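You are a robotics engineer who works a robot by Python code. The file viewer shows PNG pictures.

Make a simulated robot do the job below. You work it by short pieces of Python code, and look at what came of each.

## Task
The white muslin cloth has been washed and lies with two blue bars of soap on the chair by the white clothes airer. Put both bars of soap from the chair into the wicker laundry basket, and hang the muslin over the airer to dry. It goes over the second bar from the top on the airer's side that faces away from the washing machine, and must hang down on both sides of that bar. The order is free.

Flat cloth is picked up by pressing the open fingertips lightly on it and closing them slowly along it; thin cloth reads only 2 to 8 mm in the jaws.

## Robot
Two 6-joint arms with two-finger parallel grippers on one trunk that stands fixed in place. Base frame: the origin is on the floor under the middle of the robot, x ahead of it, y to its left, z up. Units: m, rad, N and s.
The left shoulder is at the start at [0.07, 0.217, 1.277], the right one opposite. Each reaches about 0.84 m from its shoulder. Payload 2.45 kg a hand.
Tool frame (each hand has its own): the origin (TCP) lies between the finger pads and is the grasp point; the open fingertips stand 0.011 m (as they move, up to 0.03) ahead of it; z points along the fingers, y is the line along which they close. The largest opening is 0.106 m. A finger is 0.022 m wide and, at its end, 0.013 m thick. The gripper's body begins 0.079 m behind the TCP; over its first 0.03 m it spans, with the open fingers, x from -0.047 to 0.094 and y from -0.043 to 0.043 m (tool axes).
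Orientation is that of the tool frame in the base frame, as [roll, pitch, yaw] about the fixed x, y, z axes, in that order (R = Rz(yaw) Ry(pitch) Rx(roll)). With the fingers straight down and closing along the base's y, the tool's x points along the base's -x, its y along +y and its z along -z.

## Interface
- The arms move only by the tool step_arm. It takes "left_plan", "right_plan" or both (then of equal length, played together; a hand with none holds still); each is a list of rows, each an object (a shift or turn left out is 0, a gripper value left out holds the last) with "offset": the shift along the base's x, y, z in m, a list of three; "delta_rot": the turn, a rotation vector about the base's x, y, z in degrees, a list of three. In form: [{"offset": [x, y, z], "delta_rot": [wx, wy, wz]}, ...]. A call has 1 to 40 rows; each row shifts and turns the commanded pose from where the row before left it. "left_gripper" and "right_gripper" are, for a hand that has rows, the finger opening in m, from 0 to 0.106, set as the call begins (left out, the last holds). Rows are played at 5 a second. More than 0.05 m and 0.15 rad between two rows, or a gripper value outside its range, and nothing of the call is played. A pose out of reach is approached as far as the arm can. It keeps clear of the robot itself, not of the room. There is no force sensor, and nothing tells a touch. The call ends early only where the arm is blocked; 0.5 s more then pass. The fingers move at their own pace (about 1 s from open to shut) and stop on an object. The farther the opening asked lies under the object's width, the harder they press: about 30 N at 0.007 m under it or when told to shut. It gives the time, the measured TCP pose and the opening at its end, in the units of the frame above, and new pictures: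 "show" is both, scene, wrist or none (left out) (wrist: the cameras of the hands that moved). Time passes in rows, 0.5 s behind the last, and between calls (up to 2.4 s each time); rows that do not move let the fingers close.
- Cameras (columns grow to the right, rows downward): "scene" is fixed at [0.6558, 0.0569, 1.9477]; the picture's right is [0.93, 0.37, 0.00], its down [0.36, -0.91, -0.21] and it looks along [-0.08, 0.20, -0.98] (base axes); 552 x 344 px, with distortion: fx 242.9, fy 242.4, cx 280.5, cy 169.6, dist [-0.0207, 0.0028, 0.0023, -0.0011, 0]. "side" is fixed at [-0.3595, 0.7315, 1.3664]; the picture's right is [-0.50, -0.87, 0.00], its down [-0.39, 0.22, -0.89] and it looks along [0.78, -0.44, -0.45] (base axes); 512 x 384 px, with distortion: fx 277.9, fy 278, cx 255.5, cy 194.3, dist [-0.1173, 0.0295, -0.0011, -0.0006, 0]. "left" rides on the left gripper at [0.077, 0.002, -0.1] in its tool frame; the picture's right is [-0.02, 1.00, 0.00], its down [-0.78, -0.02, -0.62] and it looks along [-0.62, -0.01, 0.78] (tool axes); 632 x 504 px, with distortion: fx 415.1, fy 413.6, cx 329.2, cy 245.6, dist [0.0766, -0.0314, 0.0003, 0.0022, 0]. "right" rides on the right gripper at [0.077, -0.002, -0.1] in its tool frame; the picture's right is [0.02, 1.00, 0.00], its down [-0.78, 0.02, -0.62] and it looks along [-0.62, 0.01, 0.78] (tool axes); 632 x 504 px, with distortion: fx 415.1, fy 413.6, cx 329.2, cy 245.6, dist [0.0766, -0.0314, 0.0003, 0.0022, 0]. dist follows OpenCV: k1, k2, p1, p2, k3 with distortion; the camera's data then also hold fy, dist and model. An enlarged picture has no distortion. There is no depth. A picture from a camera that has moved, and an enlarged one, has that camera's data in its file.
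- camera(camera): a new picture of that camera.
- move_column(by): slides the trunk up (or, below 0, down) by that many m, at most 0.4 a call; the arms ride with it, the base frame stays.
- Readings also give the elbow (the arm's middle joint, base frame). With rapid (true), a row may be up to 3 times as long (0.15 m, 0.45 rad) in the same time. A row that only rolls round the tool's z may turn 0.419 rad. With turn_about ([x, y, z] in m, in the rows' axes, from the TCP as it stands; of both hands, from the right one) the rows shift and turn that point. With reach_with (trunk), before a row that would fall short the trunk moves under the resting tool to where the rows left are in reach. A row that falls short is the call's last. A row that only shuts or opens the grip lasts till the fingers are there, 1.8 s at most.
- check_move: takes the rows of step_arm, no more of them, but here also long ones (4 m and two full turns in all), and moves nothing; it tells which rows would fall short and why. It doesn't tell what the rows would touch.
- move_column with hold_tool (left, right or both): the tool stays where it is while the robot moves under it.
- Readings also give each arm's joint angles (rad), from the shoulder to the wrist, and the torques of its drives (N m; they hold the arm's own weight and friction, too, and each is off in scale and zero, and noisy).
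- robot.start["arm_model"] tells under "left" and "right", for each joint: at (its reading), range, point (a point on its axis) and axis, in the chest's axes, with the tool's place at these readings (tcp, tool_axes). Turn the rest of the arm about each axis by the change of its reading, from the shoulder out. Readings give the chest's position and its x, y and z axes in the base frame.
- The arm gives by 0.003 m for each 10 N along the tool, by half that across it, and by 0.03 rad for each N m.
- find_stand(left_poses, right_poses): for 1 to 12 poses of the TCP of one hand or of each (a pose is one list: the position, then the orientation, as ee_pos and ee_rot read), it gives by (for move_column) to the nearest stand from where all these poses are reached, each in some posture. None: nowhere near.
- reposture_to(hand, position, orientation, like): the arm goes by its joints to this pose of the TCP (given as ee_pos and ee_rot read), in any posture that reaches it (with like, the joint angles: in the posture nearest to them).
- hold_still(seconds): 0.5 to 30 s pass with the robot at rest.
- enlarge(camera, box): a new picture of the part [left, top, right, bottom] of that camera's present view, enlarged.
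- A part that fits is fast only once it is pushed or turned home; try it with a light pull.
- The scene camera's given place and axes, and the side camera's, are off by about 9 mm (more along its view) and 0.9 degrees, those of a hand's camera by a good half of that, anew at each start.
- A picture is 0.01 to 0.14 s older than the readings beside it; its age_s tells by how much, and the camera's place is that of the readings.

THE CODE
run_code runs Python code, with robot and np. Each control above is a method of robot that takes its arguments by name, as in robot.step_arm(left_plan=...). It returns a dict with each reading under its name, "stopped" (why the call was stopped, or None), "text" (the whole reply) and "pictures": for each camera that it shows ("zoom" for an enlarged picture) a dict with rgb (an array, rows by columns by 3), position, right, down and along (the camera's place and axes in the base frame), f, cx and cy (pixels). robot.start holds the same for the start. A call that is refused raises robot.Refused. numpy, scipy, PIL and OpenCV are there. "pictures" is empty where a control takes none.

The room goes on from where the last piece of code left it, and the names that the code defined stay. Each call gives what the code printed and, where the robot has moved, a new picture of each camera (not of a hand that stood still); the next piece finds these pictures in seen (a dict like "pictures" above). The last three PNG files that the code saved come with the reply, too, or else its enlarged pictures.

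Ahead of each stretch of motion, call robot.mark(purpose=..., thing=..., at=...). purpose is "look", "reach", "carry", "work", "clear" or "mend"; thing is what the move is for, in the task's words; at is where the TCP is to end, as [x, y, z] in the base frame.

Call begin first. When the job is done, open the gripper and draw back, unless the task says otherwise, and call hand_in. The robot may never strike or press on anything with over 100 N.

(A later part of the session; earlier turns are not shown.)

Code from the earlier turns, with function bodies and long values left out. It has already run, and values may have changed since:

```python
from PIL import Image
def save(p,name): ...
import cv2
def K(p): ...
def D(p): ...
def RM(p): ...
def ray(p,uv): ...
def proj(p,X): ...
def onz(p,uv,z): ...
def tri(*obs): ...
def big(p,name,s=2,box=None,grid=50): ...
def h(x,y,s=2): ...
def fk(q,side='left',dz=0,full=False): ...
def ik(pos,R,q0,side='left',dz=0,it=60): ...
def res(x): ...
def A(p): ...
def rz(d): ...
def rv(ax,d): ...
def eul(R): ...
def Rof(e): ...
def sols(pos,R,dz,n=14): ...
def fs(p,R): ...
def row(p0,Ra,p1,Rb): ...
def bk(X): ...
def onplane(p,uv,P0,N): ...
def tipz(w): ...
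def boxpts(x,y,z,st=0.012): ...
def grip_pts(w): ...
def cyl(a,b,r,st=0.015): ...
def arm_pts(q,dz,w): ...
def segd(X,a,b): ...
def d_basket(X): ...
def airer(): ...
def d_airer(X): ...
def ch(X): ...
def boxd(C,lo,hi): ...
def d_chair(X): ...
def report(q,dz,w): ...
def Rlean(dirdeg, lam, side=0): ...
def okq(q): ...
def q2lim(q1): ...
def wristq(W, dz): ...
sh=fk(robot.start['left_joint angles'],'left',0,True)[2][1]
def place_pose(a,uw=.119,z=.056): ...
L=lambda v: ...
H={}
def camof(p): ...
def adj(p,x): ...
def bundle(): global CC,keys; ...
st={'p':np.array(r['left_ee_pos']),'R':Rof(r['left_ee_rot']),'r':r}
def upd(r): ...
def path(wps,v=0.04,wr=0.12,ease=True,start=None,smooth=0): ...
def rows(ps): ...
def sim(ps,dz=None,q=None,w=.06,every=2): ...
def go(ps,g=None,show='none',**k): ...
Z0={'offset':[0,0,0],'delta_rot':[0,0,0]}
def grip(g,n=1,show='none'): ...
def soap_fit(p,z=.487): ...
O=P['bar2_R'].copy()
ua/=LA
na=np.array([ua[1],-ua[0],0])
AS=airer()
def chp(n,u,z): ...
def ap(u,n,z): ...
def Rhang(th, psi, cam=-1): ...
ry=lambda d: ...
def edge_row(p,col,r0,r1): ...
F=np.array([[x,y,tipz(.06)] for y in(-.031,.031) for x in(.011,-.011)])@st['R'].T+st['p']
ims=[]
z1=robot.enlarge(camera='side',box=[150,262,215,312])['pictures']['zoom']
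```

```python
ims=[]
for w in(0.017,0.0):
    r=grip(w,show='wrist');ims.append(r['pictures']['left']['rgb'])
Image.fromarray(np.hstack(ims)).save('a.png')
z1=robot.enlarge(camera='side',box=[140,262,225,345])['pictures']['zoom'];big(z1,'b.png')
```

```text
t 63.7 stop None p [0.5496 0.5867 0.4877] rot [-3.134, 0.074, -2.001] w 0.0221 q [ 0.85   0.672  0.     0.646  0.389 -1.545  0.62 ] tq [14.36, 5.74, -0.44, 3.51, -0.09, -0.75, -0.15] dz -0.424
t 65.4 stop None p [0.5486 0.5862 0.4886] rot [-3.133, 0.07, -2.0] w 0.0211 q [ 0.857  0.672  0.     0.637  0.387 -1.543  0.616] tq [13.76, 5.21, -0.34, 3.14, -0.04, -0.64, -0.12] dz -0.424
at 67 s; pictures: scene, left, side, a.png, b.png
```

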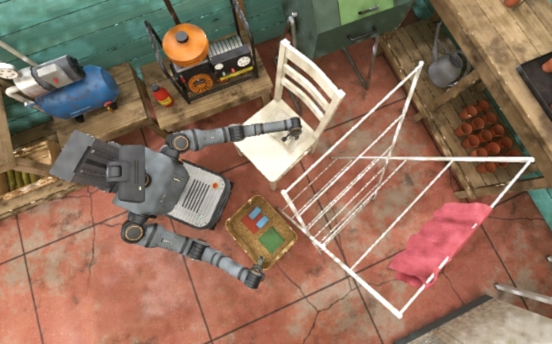

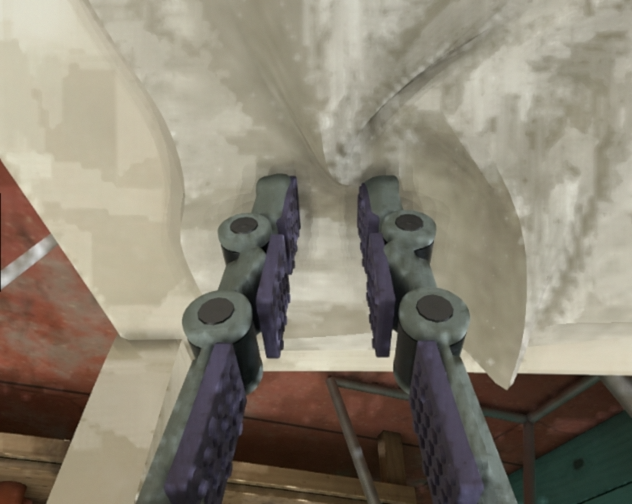

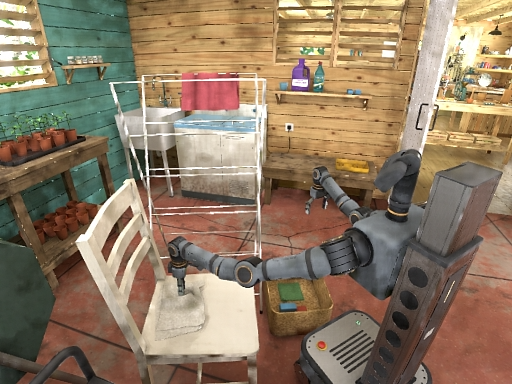

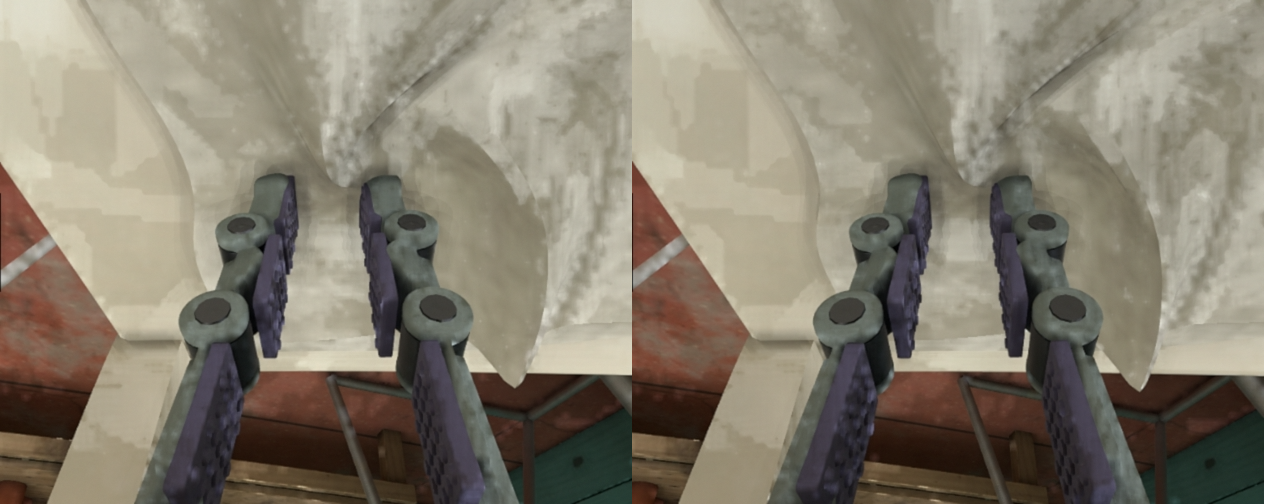

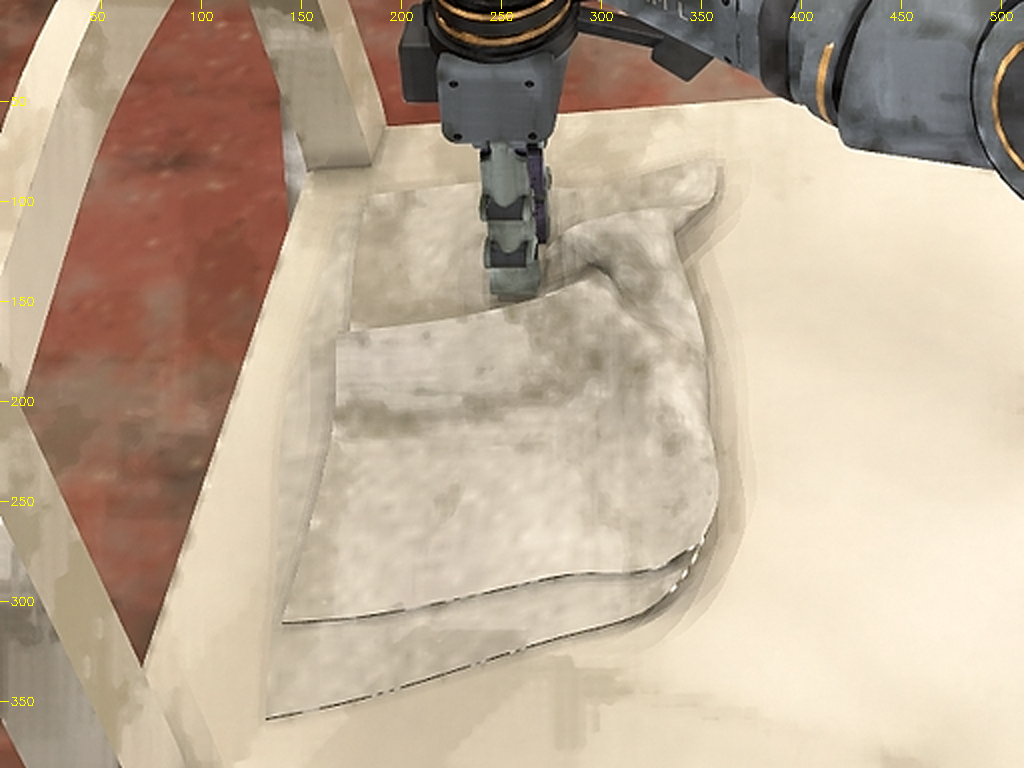

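```python
z2=robot.enlarge(camera='left',box=[220,110,440,290])['pictures']['zoom']
def enh(p):
    q=dict(p);im=p['rgb'];lab=cv2.cvtColor(im,cv2.COLOR_RGB2LAB);lab[...,0]=cv2.createCLAHE(2.5,(4,4)).apply(lab[...,0]);q['rgb']=cv2.cvtColor(lab,cv2.COLOR_LAB2RGB);return q
big(enh(z2),'a.png')
z3=robot.enlarge(camera='scene',box=[245,100,325,165])['pictures']['zoom'];big(enh(z3),'b.png')
H['o']=robot.camera(camera='left')['pictures']['left'];H['o']['cam']='left';big(enh(H['o']),'c.png')
```

```text
at 74 s; pictures: a.png, b.png, c.png
```

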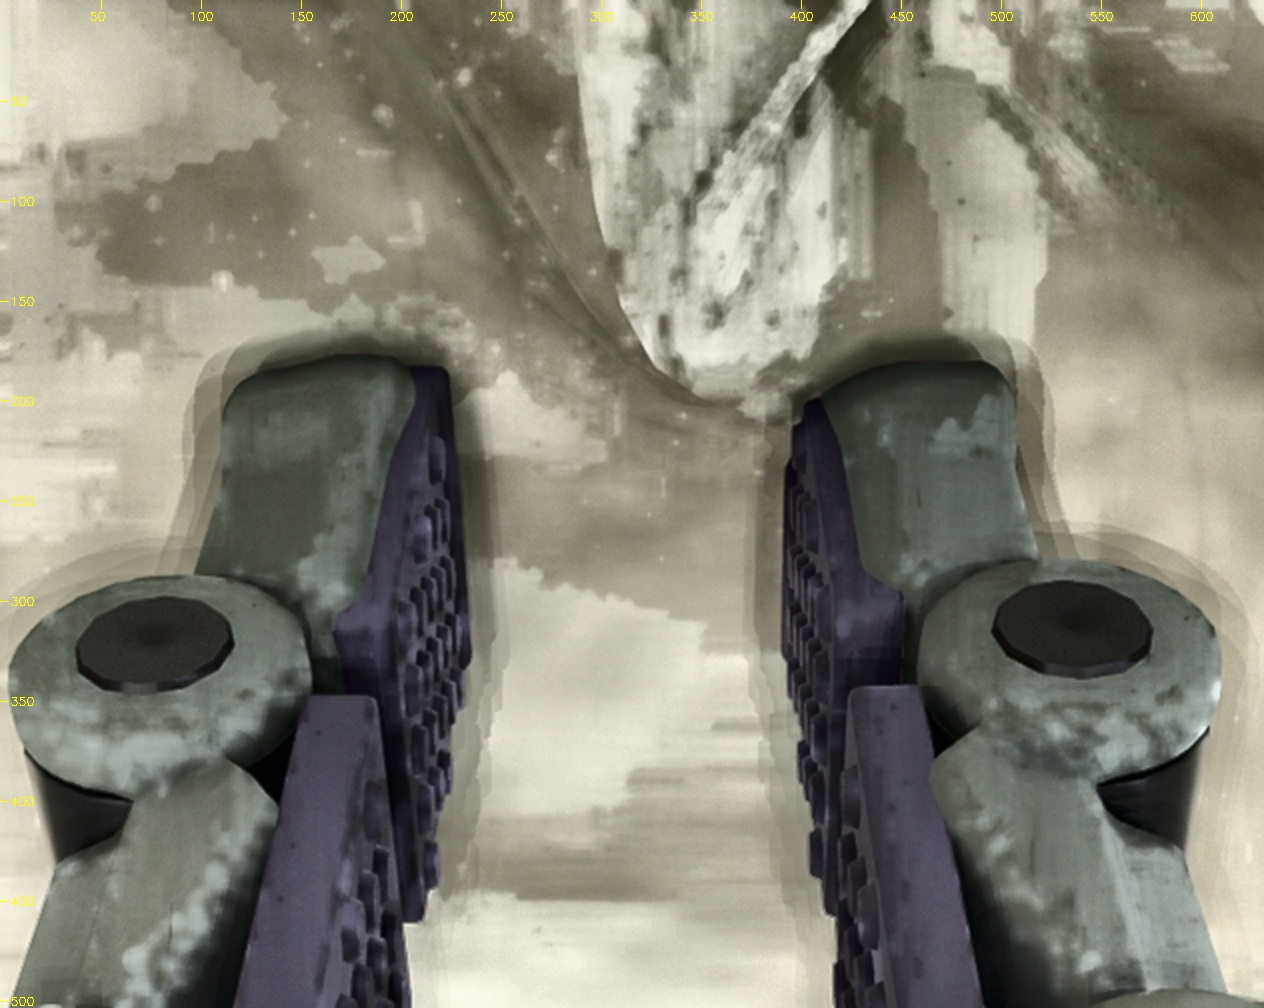

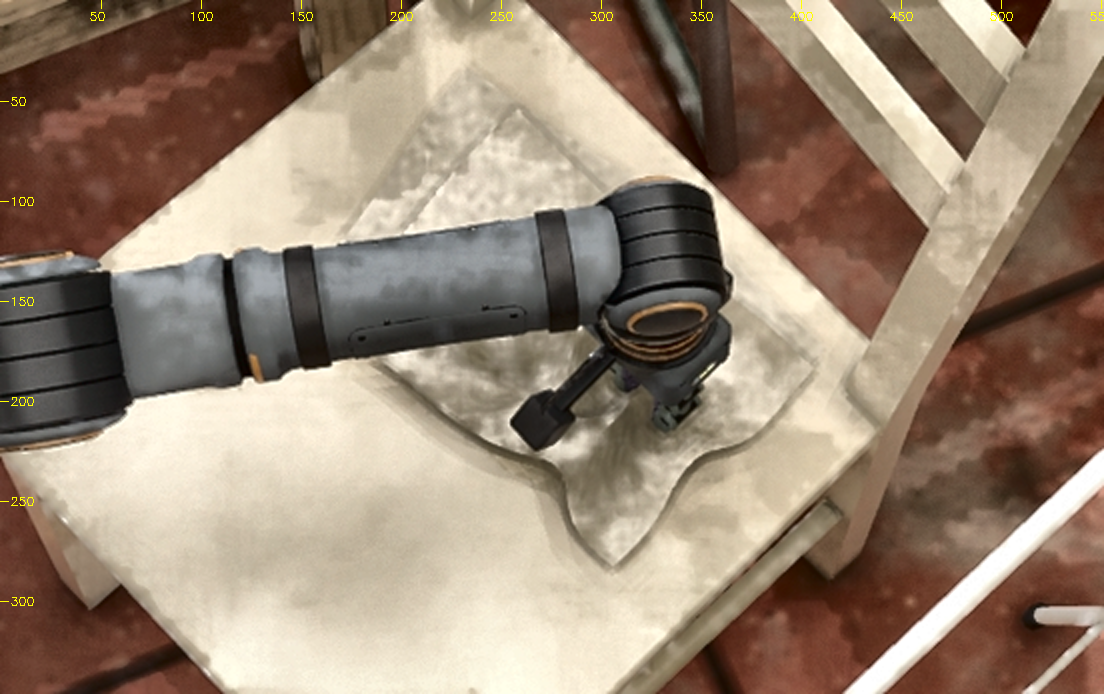

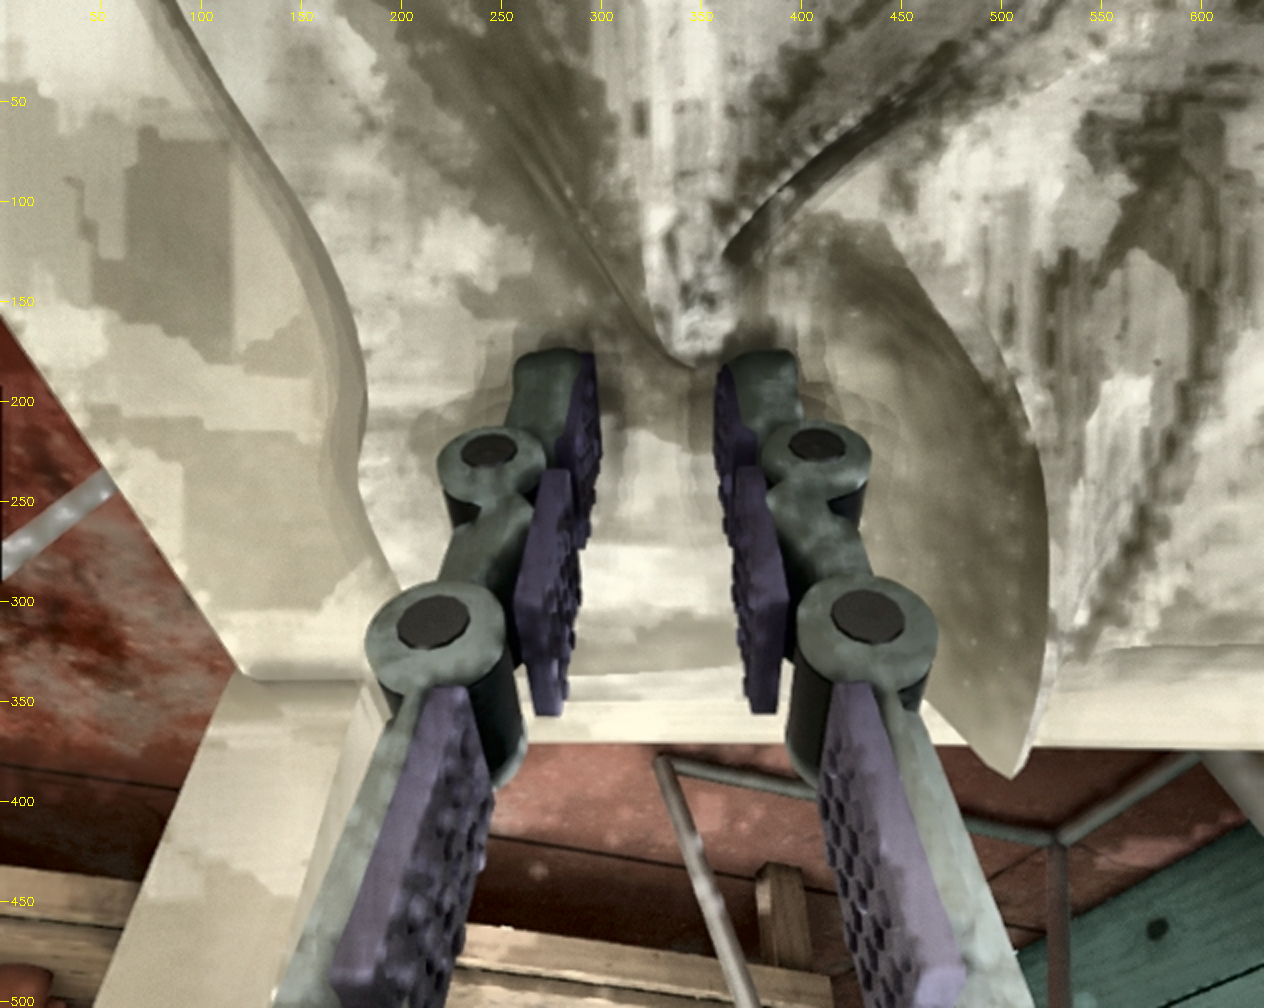

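```python
r=upd(robot.step_arm(left_plan=[{'offset':[0,0,0.002]}]*3+[Z0]*2,show='wrist'))
big(enh(r['pictures']['left']),'a.png')
z1=robot.enlarge(camera='side',box=[140,262,225,345])['pictures']['zoom'];big(z1,'b.png')
```

```text
t 77.8 stop None p [0.5483 0.5882 0.4902] rot [-3.139, 0.069, -2.003] w 0.0201 q [ 0.848  0.674  0.     0.658  0.389 -1.559  0.621] tq [18.75, 6.62, -0.37, 5.42, -0.09, 0.08, -0.17] dz -0.424
at 79 s; pictures: scene, left, side, a.png, b.png
```

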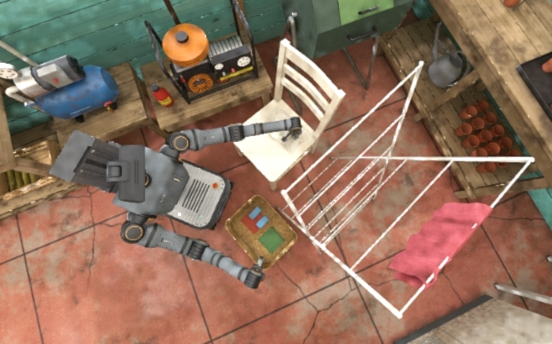

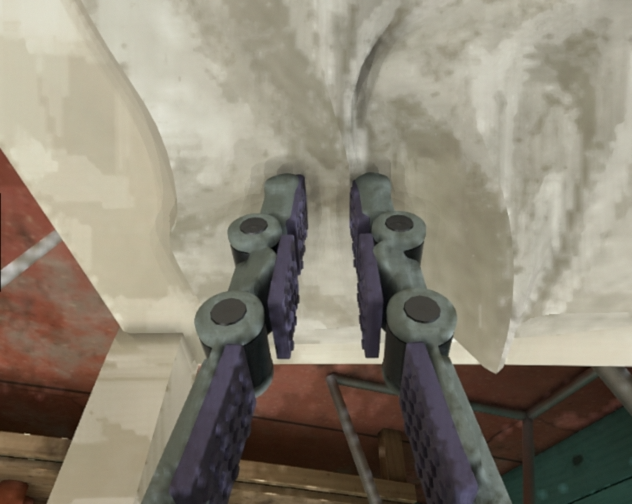

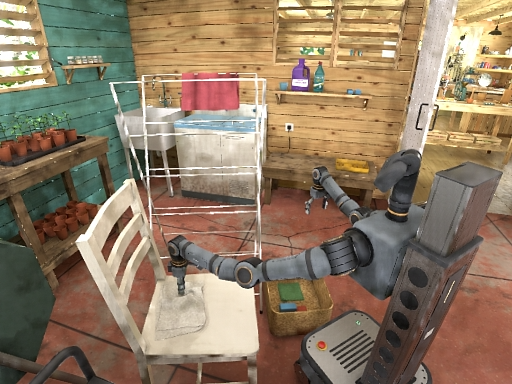

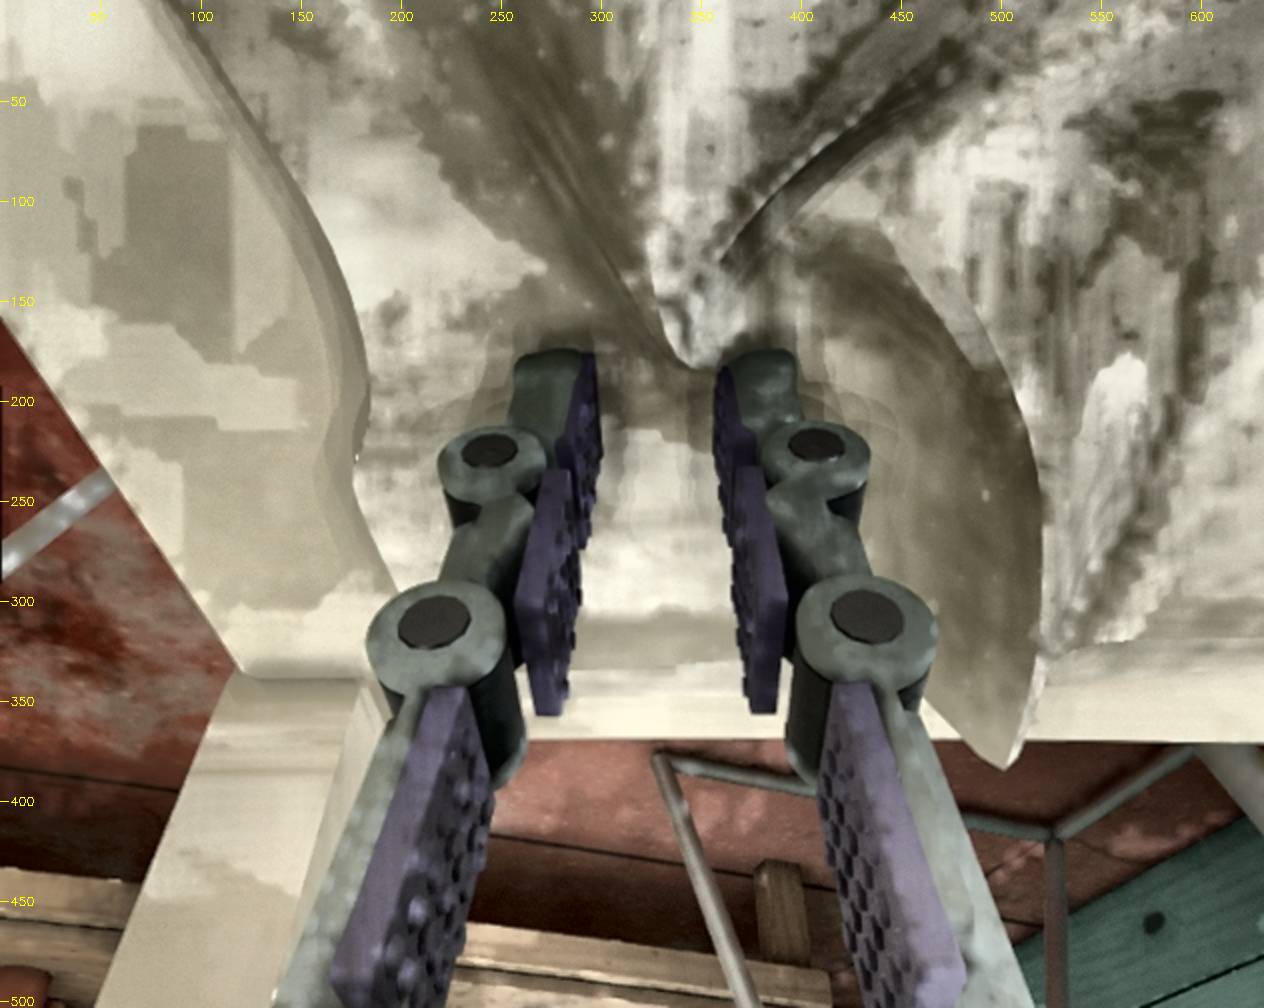

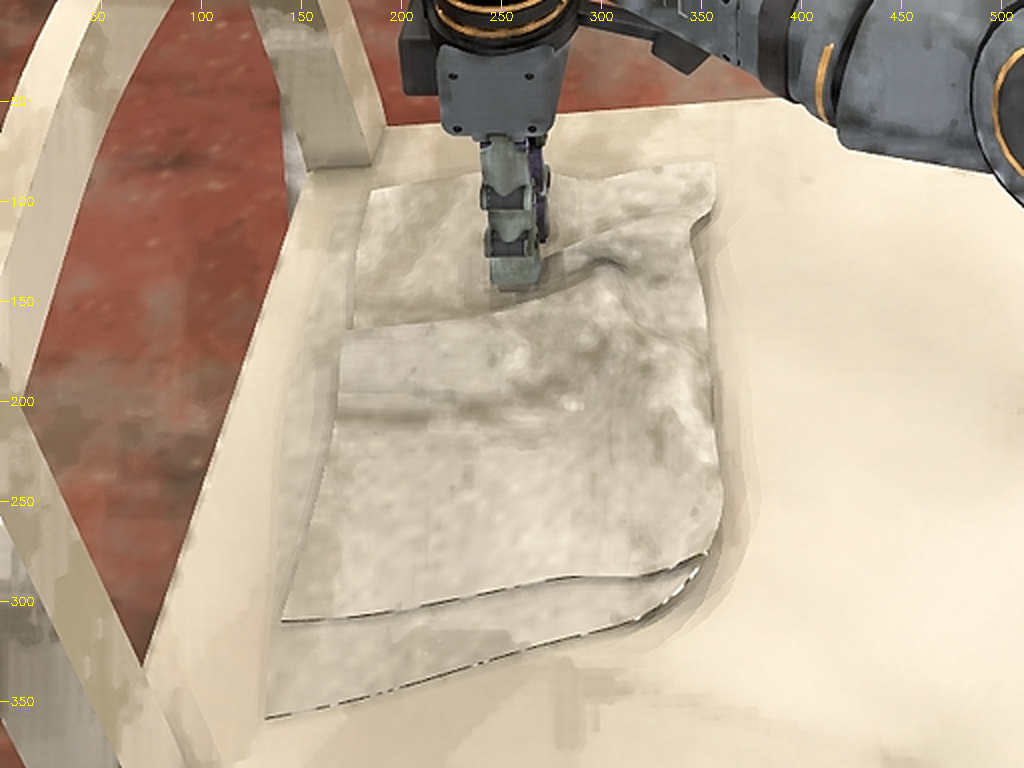

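```python
robot.mark(purpose='carry',thing='white muslin cloth',at=L(ap(.19,.04,.03)))
r=upd(robot.step_arm(left_plan=[{'offset':[-0.001,-0.001,d]} for d in(0.003,0.006,0.01,0.012,0.009)],show='wrist'))
big(enh(r['pictures']['left']),'a.png')
z1=robot.enlarge(camera='side',box=[135,250,235,345])['pictures']['zoom'];big(z1,'b.png')
```

```text
t 80.6 stop None p [0.5431 0.5813 0.5278] rot [-3.137, 0.07, -2.003] w 0.0023 q [ 0.789  0.717  0.     0.848  0.45  -1.689  0.675] tq [21.21, 7.63, -0.28, 5.82, -0.06, 0.01, -0.18] dz -0.424
at 81 s; pictures: scene, left, side, a.png, b.png
```

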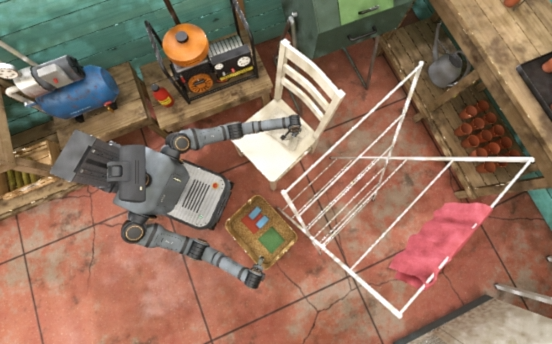

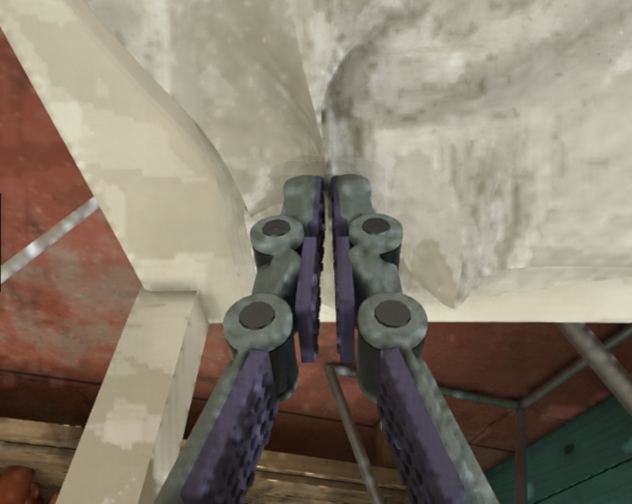

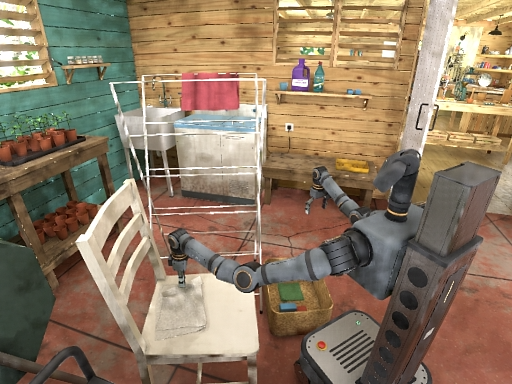

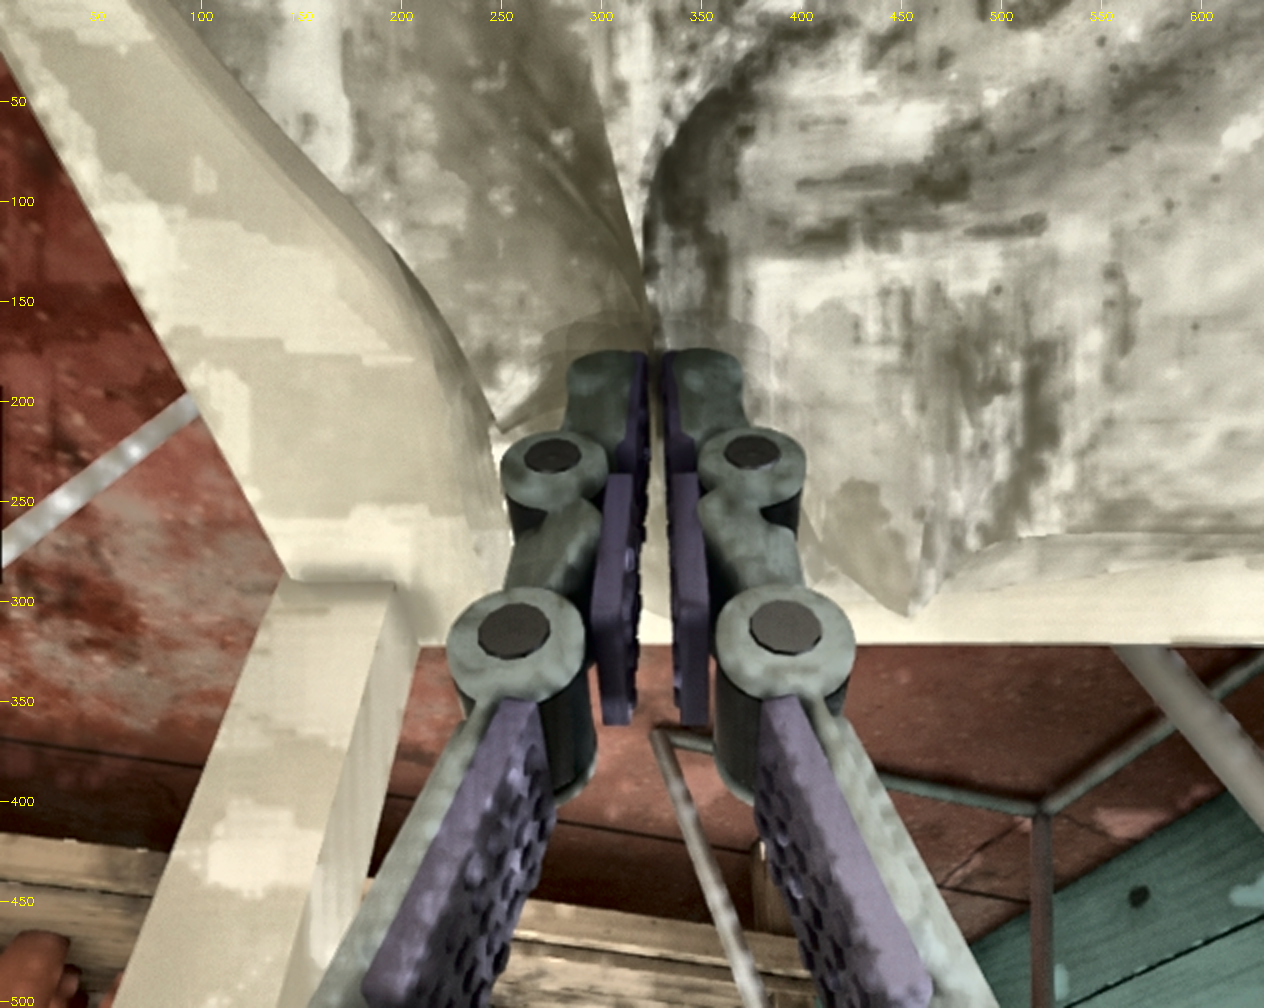

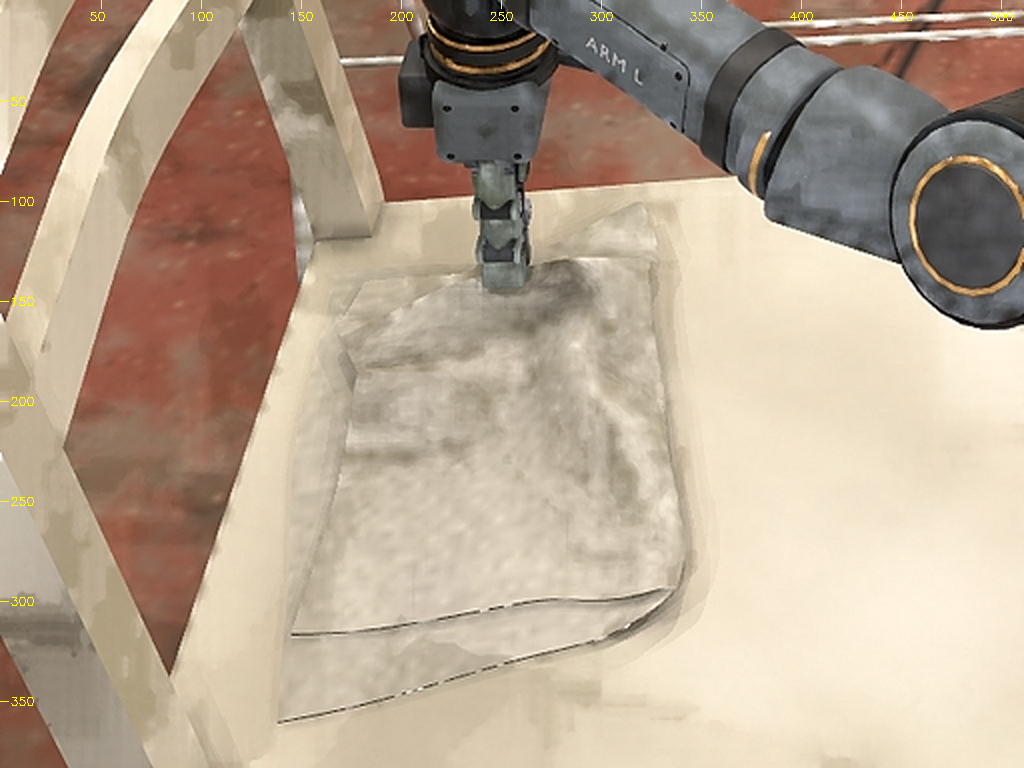

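```python
print([report(st['q'],st['dz']+d,.003) for d in(0.1,0.2,0.3,0.4)])
r=upd(robot.move_column(by=0.4))
z1=robot.enlarge(camera='side',box=[80,130,280,345])['pictures']['zoom'];big(z1,'b.png')
z3=robot.enlarge(camera='scene',box=[230,60,370,175])['pictures']['zoom'];big(z3,'c.png')
```

```text
['bask 0.567 airer 0.345 bar2 seat 0.147 back 0.071', 'bask 0.641 airer 0.305 bar2 seat 0.247 back 0.082', 'bask 0.722 airer 0.290 bar2 seat 0.347 back 0.093', 'bask 0.807 airer 0.242 bar1 seat 0.447 back 0.120']
t 86.3 stop None p [0.5446 0.5831 0.9278] rot [-3.139, 0.069, -2.003] w 0.0023 q [ 0.787  0.719  0.     0.848  0.452 -1.691  0.674] tq [20.03, 7.43, -0.49, 6.12, -0.03, 0.0, -0.12] dz -0.024
at 89 s; pictures: scene, right, left, side, b.png, c.png
```

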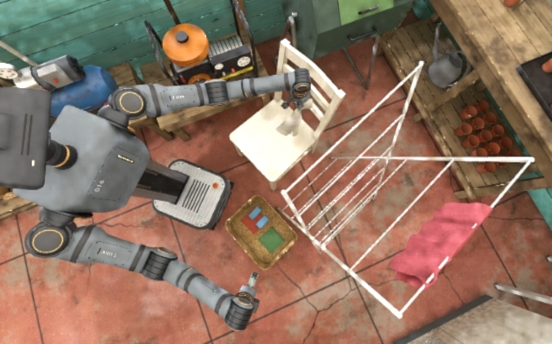

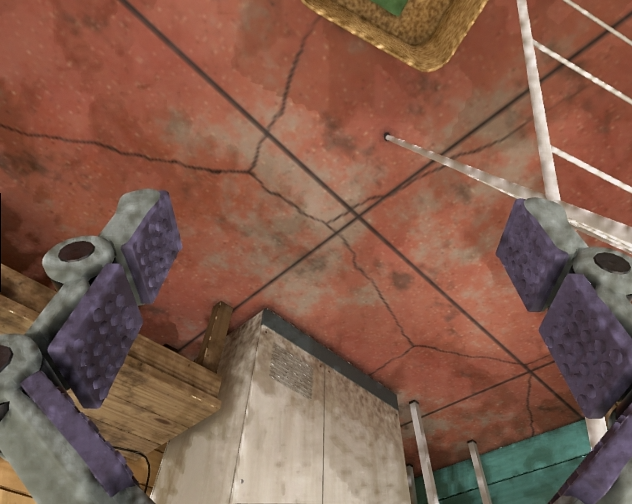

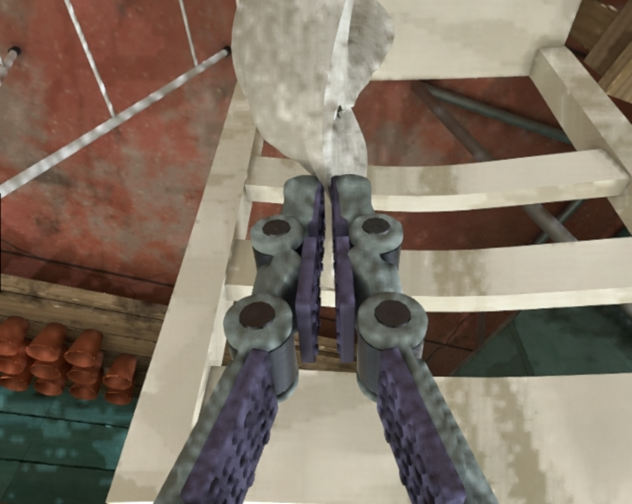

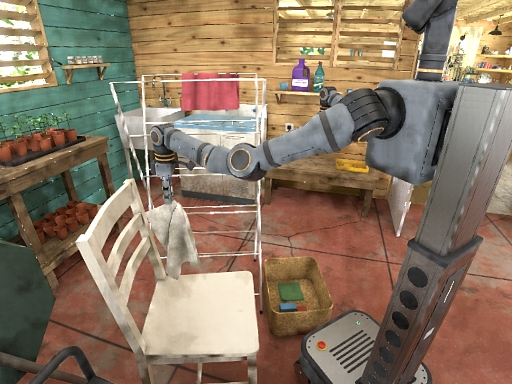

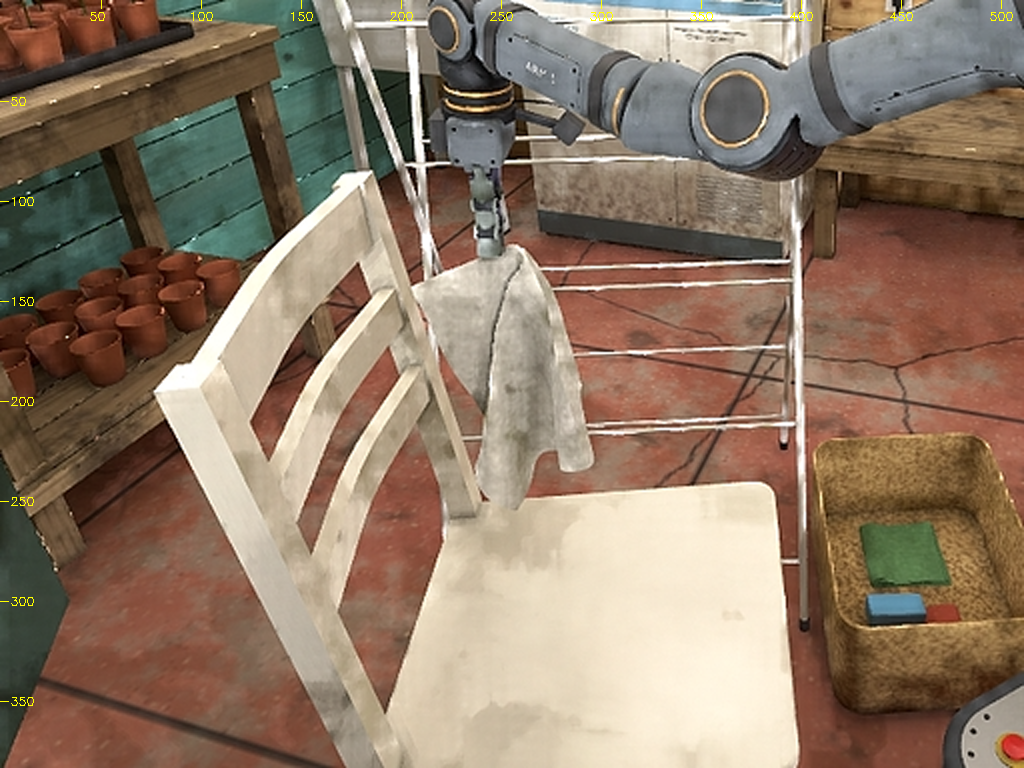

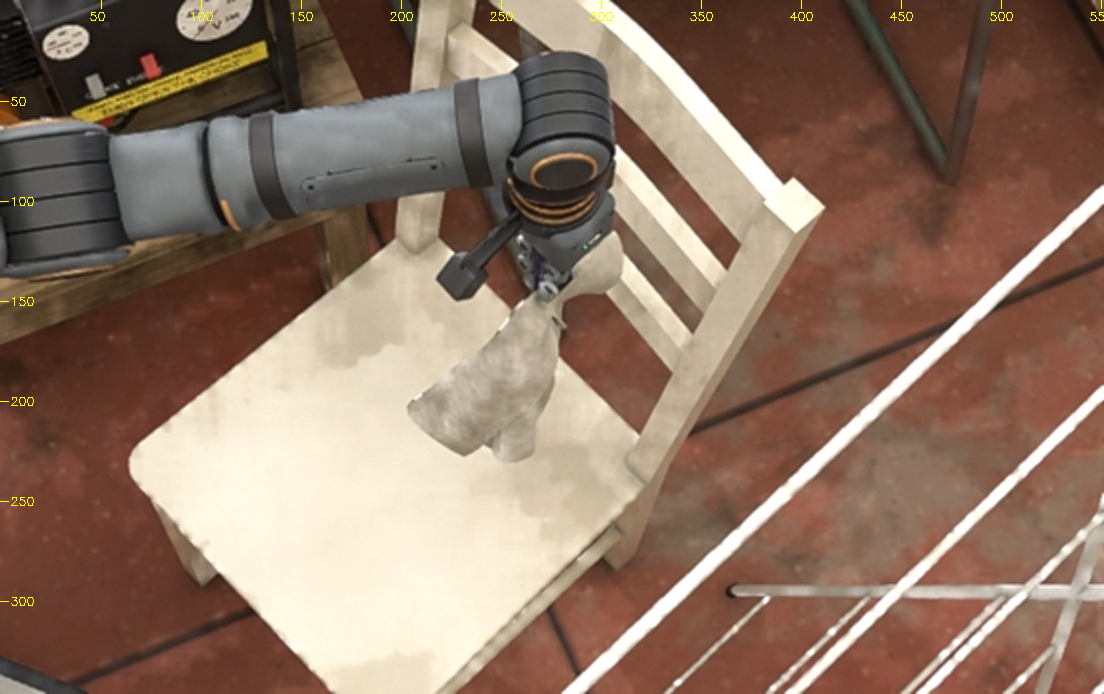

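```python
z1=robot.enlarge(camera='side',box=[115,190,235,290])['pictures']['zoom'];big(enh(z1),'a.png')
z2=robot.enlarge(camera='left',box=[200,0,460,220])['pictures']['zoom'];big(enh(z2),'b.png')
z4=robot.enlarge(camera='scene',box=[255,85,325,150])['pictures']['zoom'];big(enh(z4),'c.png')
tip=st['p']+st['R'][:,2]*0.0285;print(tip)
zz=A(z1)
for zz_ in (0,.1,.2,.3,.35,.4): print(zz_,proj(zz,tip-[0,0,zz_])*2)
```

```text
[0.5455 0.5849 0.8994]
0 [[473.1692  85.7522]]
0.1 [[501.3899 261.2711]]
0.2 [[527.2183 421.9105]]
0.3 [[550.9462 569.4858]]
0.35 [[562.1009 638.8624]]
0.4 [[572.8198 705.5282]]
at 89 s; pictures: a.png, b.png, c.png
```

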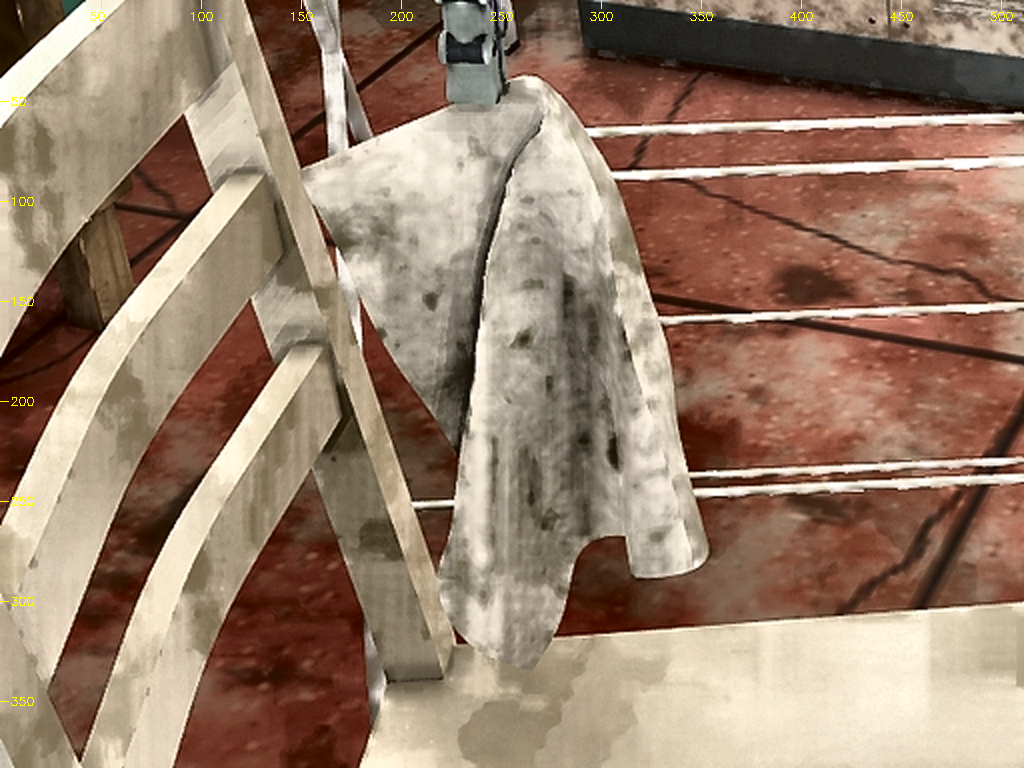

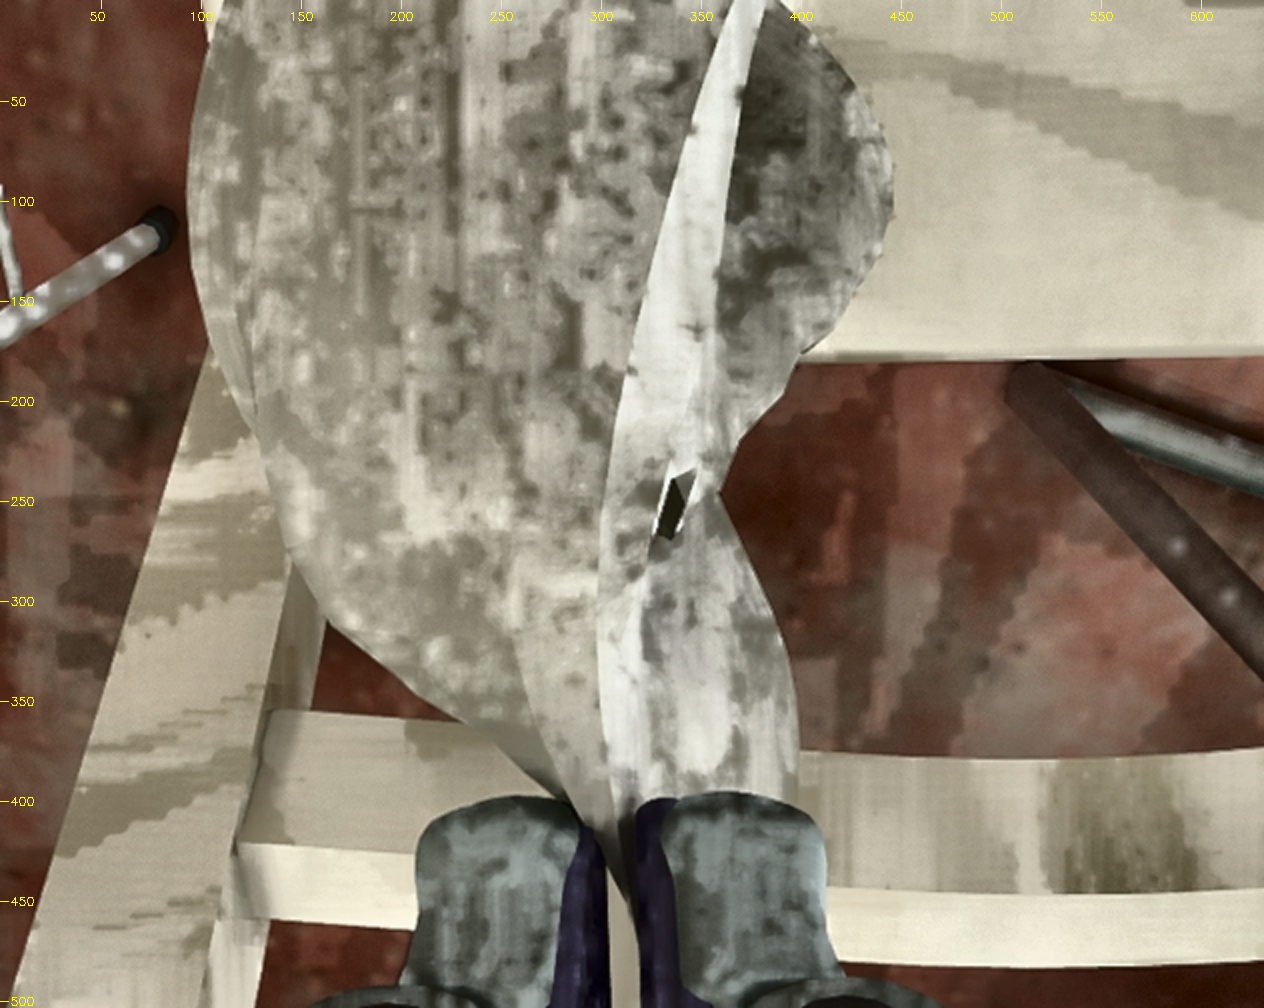

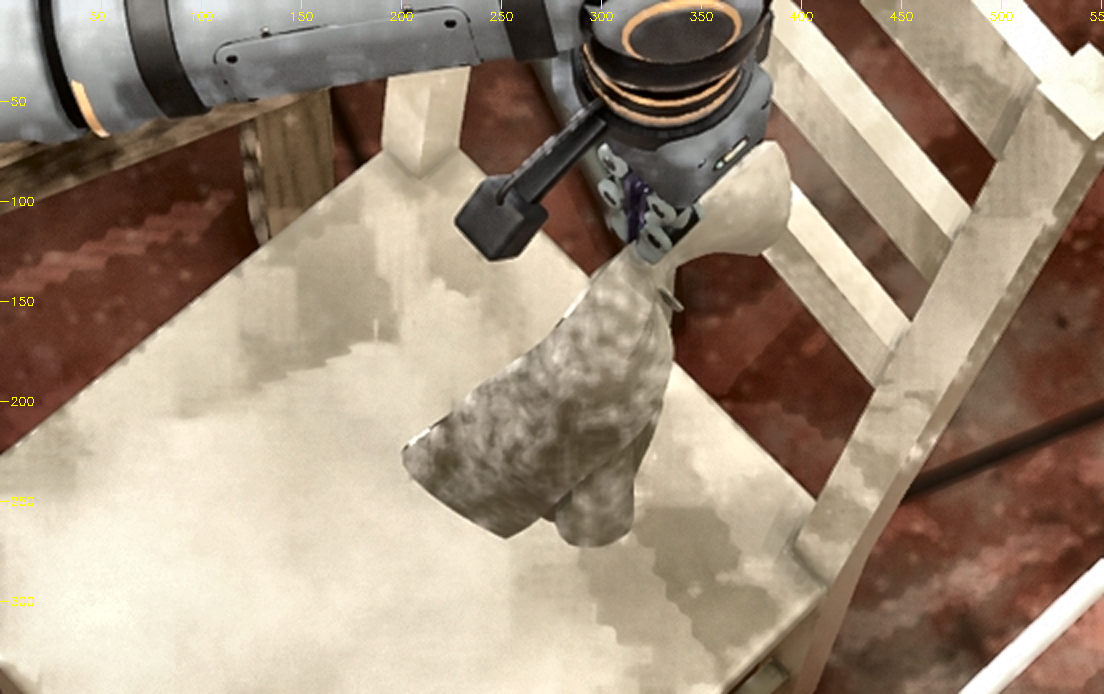

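```python
def tipPose(u,n,z,th,psi):
    R=Rhang(th,psi);return ap(u,n,z)-0.0285*R[:,2],R
def aco(X): d=np.array(X)-O;return np.array([d@ua,d@na,d[2]])
print(aco(st['p']),aco(sh))
def rep2(q,dz,w=.003):
    X=np.vstack(list(arm_pts(q,dz,w).values()))
    return ' '.join('%s %.3f'%(k,(segd(X,*AS[k][:2])-AS[k][2]).min()) for k in('bar1','bar2','postR'))+' back %.2f'%d_chair(X)[1]
def sim2(ps,q=None,dz=None,w=.003,every=2):
    q=st['q'].copy() if q is None else q;dz=st['dz'] if dz is None else dz
    for i,(p,R) in enumerate(ps):
        q,e=ik(p,R,q,dz=dz)
        if i%every==0 or i==len(ps)-1: print(i,aco(p+.0285*R[:,2]).round(3),q.round(2),'e%.3f'%e,rep2(q,dz,w))
    return q
pre=tipPose(.20,-.11,.11,12,15)
ps1=path([tipPose(.36,-.29,-.04,62,5),tipPose(.24,-.20,.075,30,12),pre],v=0.03,wr=0.09,smooth=2)
q=sim2(ps1)
ps2=path([tipPose(.19,.06,.11,8,17),tipPose(.185,.14,.10,8,18)],v=0.02,start=pre,smooth=1)
q=sim2(ps2,q)
ps3=path([tipPose(.18,.14,.05,20,18),tipPose(.175,.13,.008,30,18)],v=0.02,wr=.06,start=ps2[-1],smooth=1)
q=sim2(ps3,q)
print(robot.check_move(left_plan=rows(ps1[::3]+ps2[::2]+ps3))['text'])
```

```text
[ 0.3664 -0.3502 -0.123 ] [-0.1656 -0.627   0.226 ]
0 [ 0.368 -0.35  -0.151] [ 0.83  0.7   0.    0.78  0.41 -1.67  0.65] e0.000 bar1 0.239 bar2 0.298 postR 0.385 back 0.12
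2 [ 0.367 -0.338 -0.129] [ 0.81  0.74  0.    0.86  0.53 -1.68  0.69] e0.000 bar1 0.239 bar2 0.299 postR 0.379 back 0.12
4 [ 0.364 -0.318 -0.093] [ 0.76  0.81  0.    0.98  0.75 -1.66  0.78] e0.000 bar1 0.248 bar2 0.297 postR 0.373 back 0.13
6 [ 0.358 -0.296 -0.054] [ 0.71  0.89  0.    1.08  0.96 -1.6   0.86] e0.000 bar1 0.260 bar2 0.279 postR 0.363 back 0.14
8 [ 0.336 -0.272 -0.018] [ 0.56  0.99  0.    1.29  1.18 -1.45  1.03] e0.000 bar1 0.246 bar2 0.252 postR 0.332 back 0.18
10 [ 0.301 -0.245  0.016] [ 0.37  1.13  0.    1.53  1.35 -1.19  1.24] e0.000 bar1 0.223 bar2 0.227 postR 0.290 back 0.23
12 [ 0.265 -0.218  0.051] [ 0.21  1.28  0.    1.72  1.41 -0.89  1.45] e0.000 bar1 0.200 bar2 0.210 postR 0.248 back 0.28
14 [ 0.235 -0.183  0.079] [ 0.21  1.21  0.    1.85  1.21 -0.77  1.64] e0.000 bar1 0.159 bar2 0.191 postR 0.204 back 0.32
16 [ 0.213 -0.139  0.099] [ 0.3   0.92  0.    1.88  0.91 -0.78  1.68] e0.000 bar1 0.122 bar2 0.158 postR 0.160 back 0.35
18 [ 0.2  -0.11  0.11] [ 0.36  0.73  0.    1.86  0.75 -0.78  1.64] e0.000 bar1 0.100 bar2 0.140 postR 0.131 back 0.36
0 [ 0.2  -0.11  0.11] [ 0.36  0.73  0.    1.86  0.75 -0.78  1.64] e0.000 bar1 0.100 bar2 0.140 postR 0.131 back 0.36
2 [ 0.199 -0.088  0.11 ] [ 0.43  0.61  0.    1.8   0.7  -0.82  1.56] e0.000 bar1 0.093 bar2 0.124 postR 0.113 back 0.36
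4 [ 0.197 -0.051  0.11 ] [ 0.53  0.45  0.    1.69  0.61 -0.83  1.46] e0.000 bar1 0.075 bar2 0.102 postR 0.085 back 0.37
6 [ 0.194 -0.013  0.11 ] [ 0.62  0.32  0.    1.56  0.54 -0.79  1.39] e0.000 bar1 0.059 bar2 0.091 postR 0.063 back 0.38
8 [0.192 0.025 0.11 ] [ 0.72  0.23  0.    1.4   0.48 -0.73  1.33] e0.000 bar1 0.054 bar2 0.087 postR 0.048 back 0.39
10 [0.19  0.063 0.109] [ 0.82  0.15  0.    1.22  0.44 -0.64  1.28] e0.000 bar1 0.051 bar2 0.083 postR 0.035 back 0.40
12 [0.187 0.1   0.105] [ 0.94  0.09  0.    1.    0.41 -0.54  1.24] e0.000 bar1 0.048 bar2 0.073 postR 0.029 back 0.42
14 [0.186 0.132 0.101] [ 1.07  0.05  0.    0.75  0.43 -0.42  1.18] e0.000 bar1 0.042 bar2 0.070 postR 0.040 back 0.43
15 [0.185 0.14  0.1  ] [ 1.12  0.04  0.    0.65  0.45 -0.37  1.15] e0.000 bar1 0.042 bar2 0.070 postR 0.045 back 0.43
0 [0.185 0.14  0.1  ] [ 1.12  0.04  0.    0.65  0.45 -0.37  1.15] e0.000 bar1 0.042 bar2 0.070 postR 0.045 back 0.43
2 [0.184 0.14  0.085] [ 1.13  0.04  0.    0.63  0.4  -0.42  1.19] e0.000 bar1 0.044 bar2 0.062 postR 0.043 back 0.43
4 [0.181 0.14  0.06 ] [ 1.18  0.03  0.    0.54  0.33 -0.48  1.25] e0.000 bar1 0.047 bar2 0.050 postR 0.041 back 0.43
6 [0.178 0.137 0.035] [ 1.23  0.03  0.    0.44  0.28 -0.53  1.28] e0.000 bar1 0.051 bar2 0.036 postR 0.038 back 0.43
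8 [0.176 0.131 0.014] [ 1.32  0.03  0.    0.27  0.25 -0.54  1.29] e0.000 bar1 0.053 bar2 0.025 postR 0.035 back 0.43
9 [0.175 0.13  0.008] [ 1.36  0.03  0.    0.19  0.26 -0.52  1.27] e0.000 bar1 0.055 bar2 0.021 postR 0.034 back 0.42
every row is in reach
at 89 s; pictures: scene, side
```

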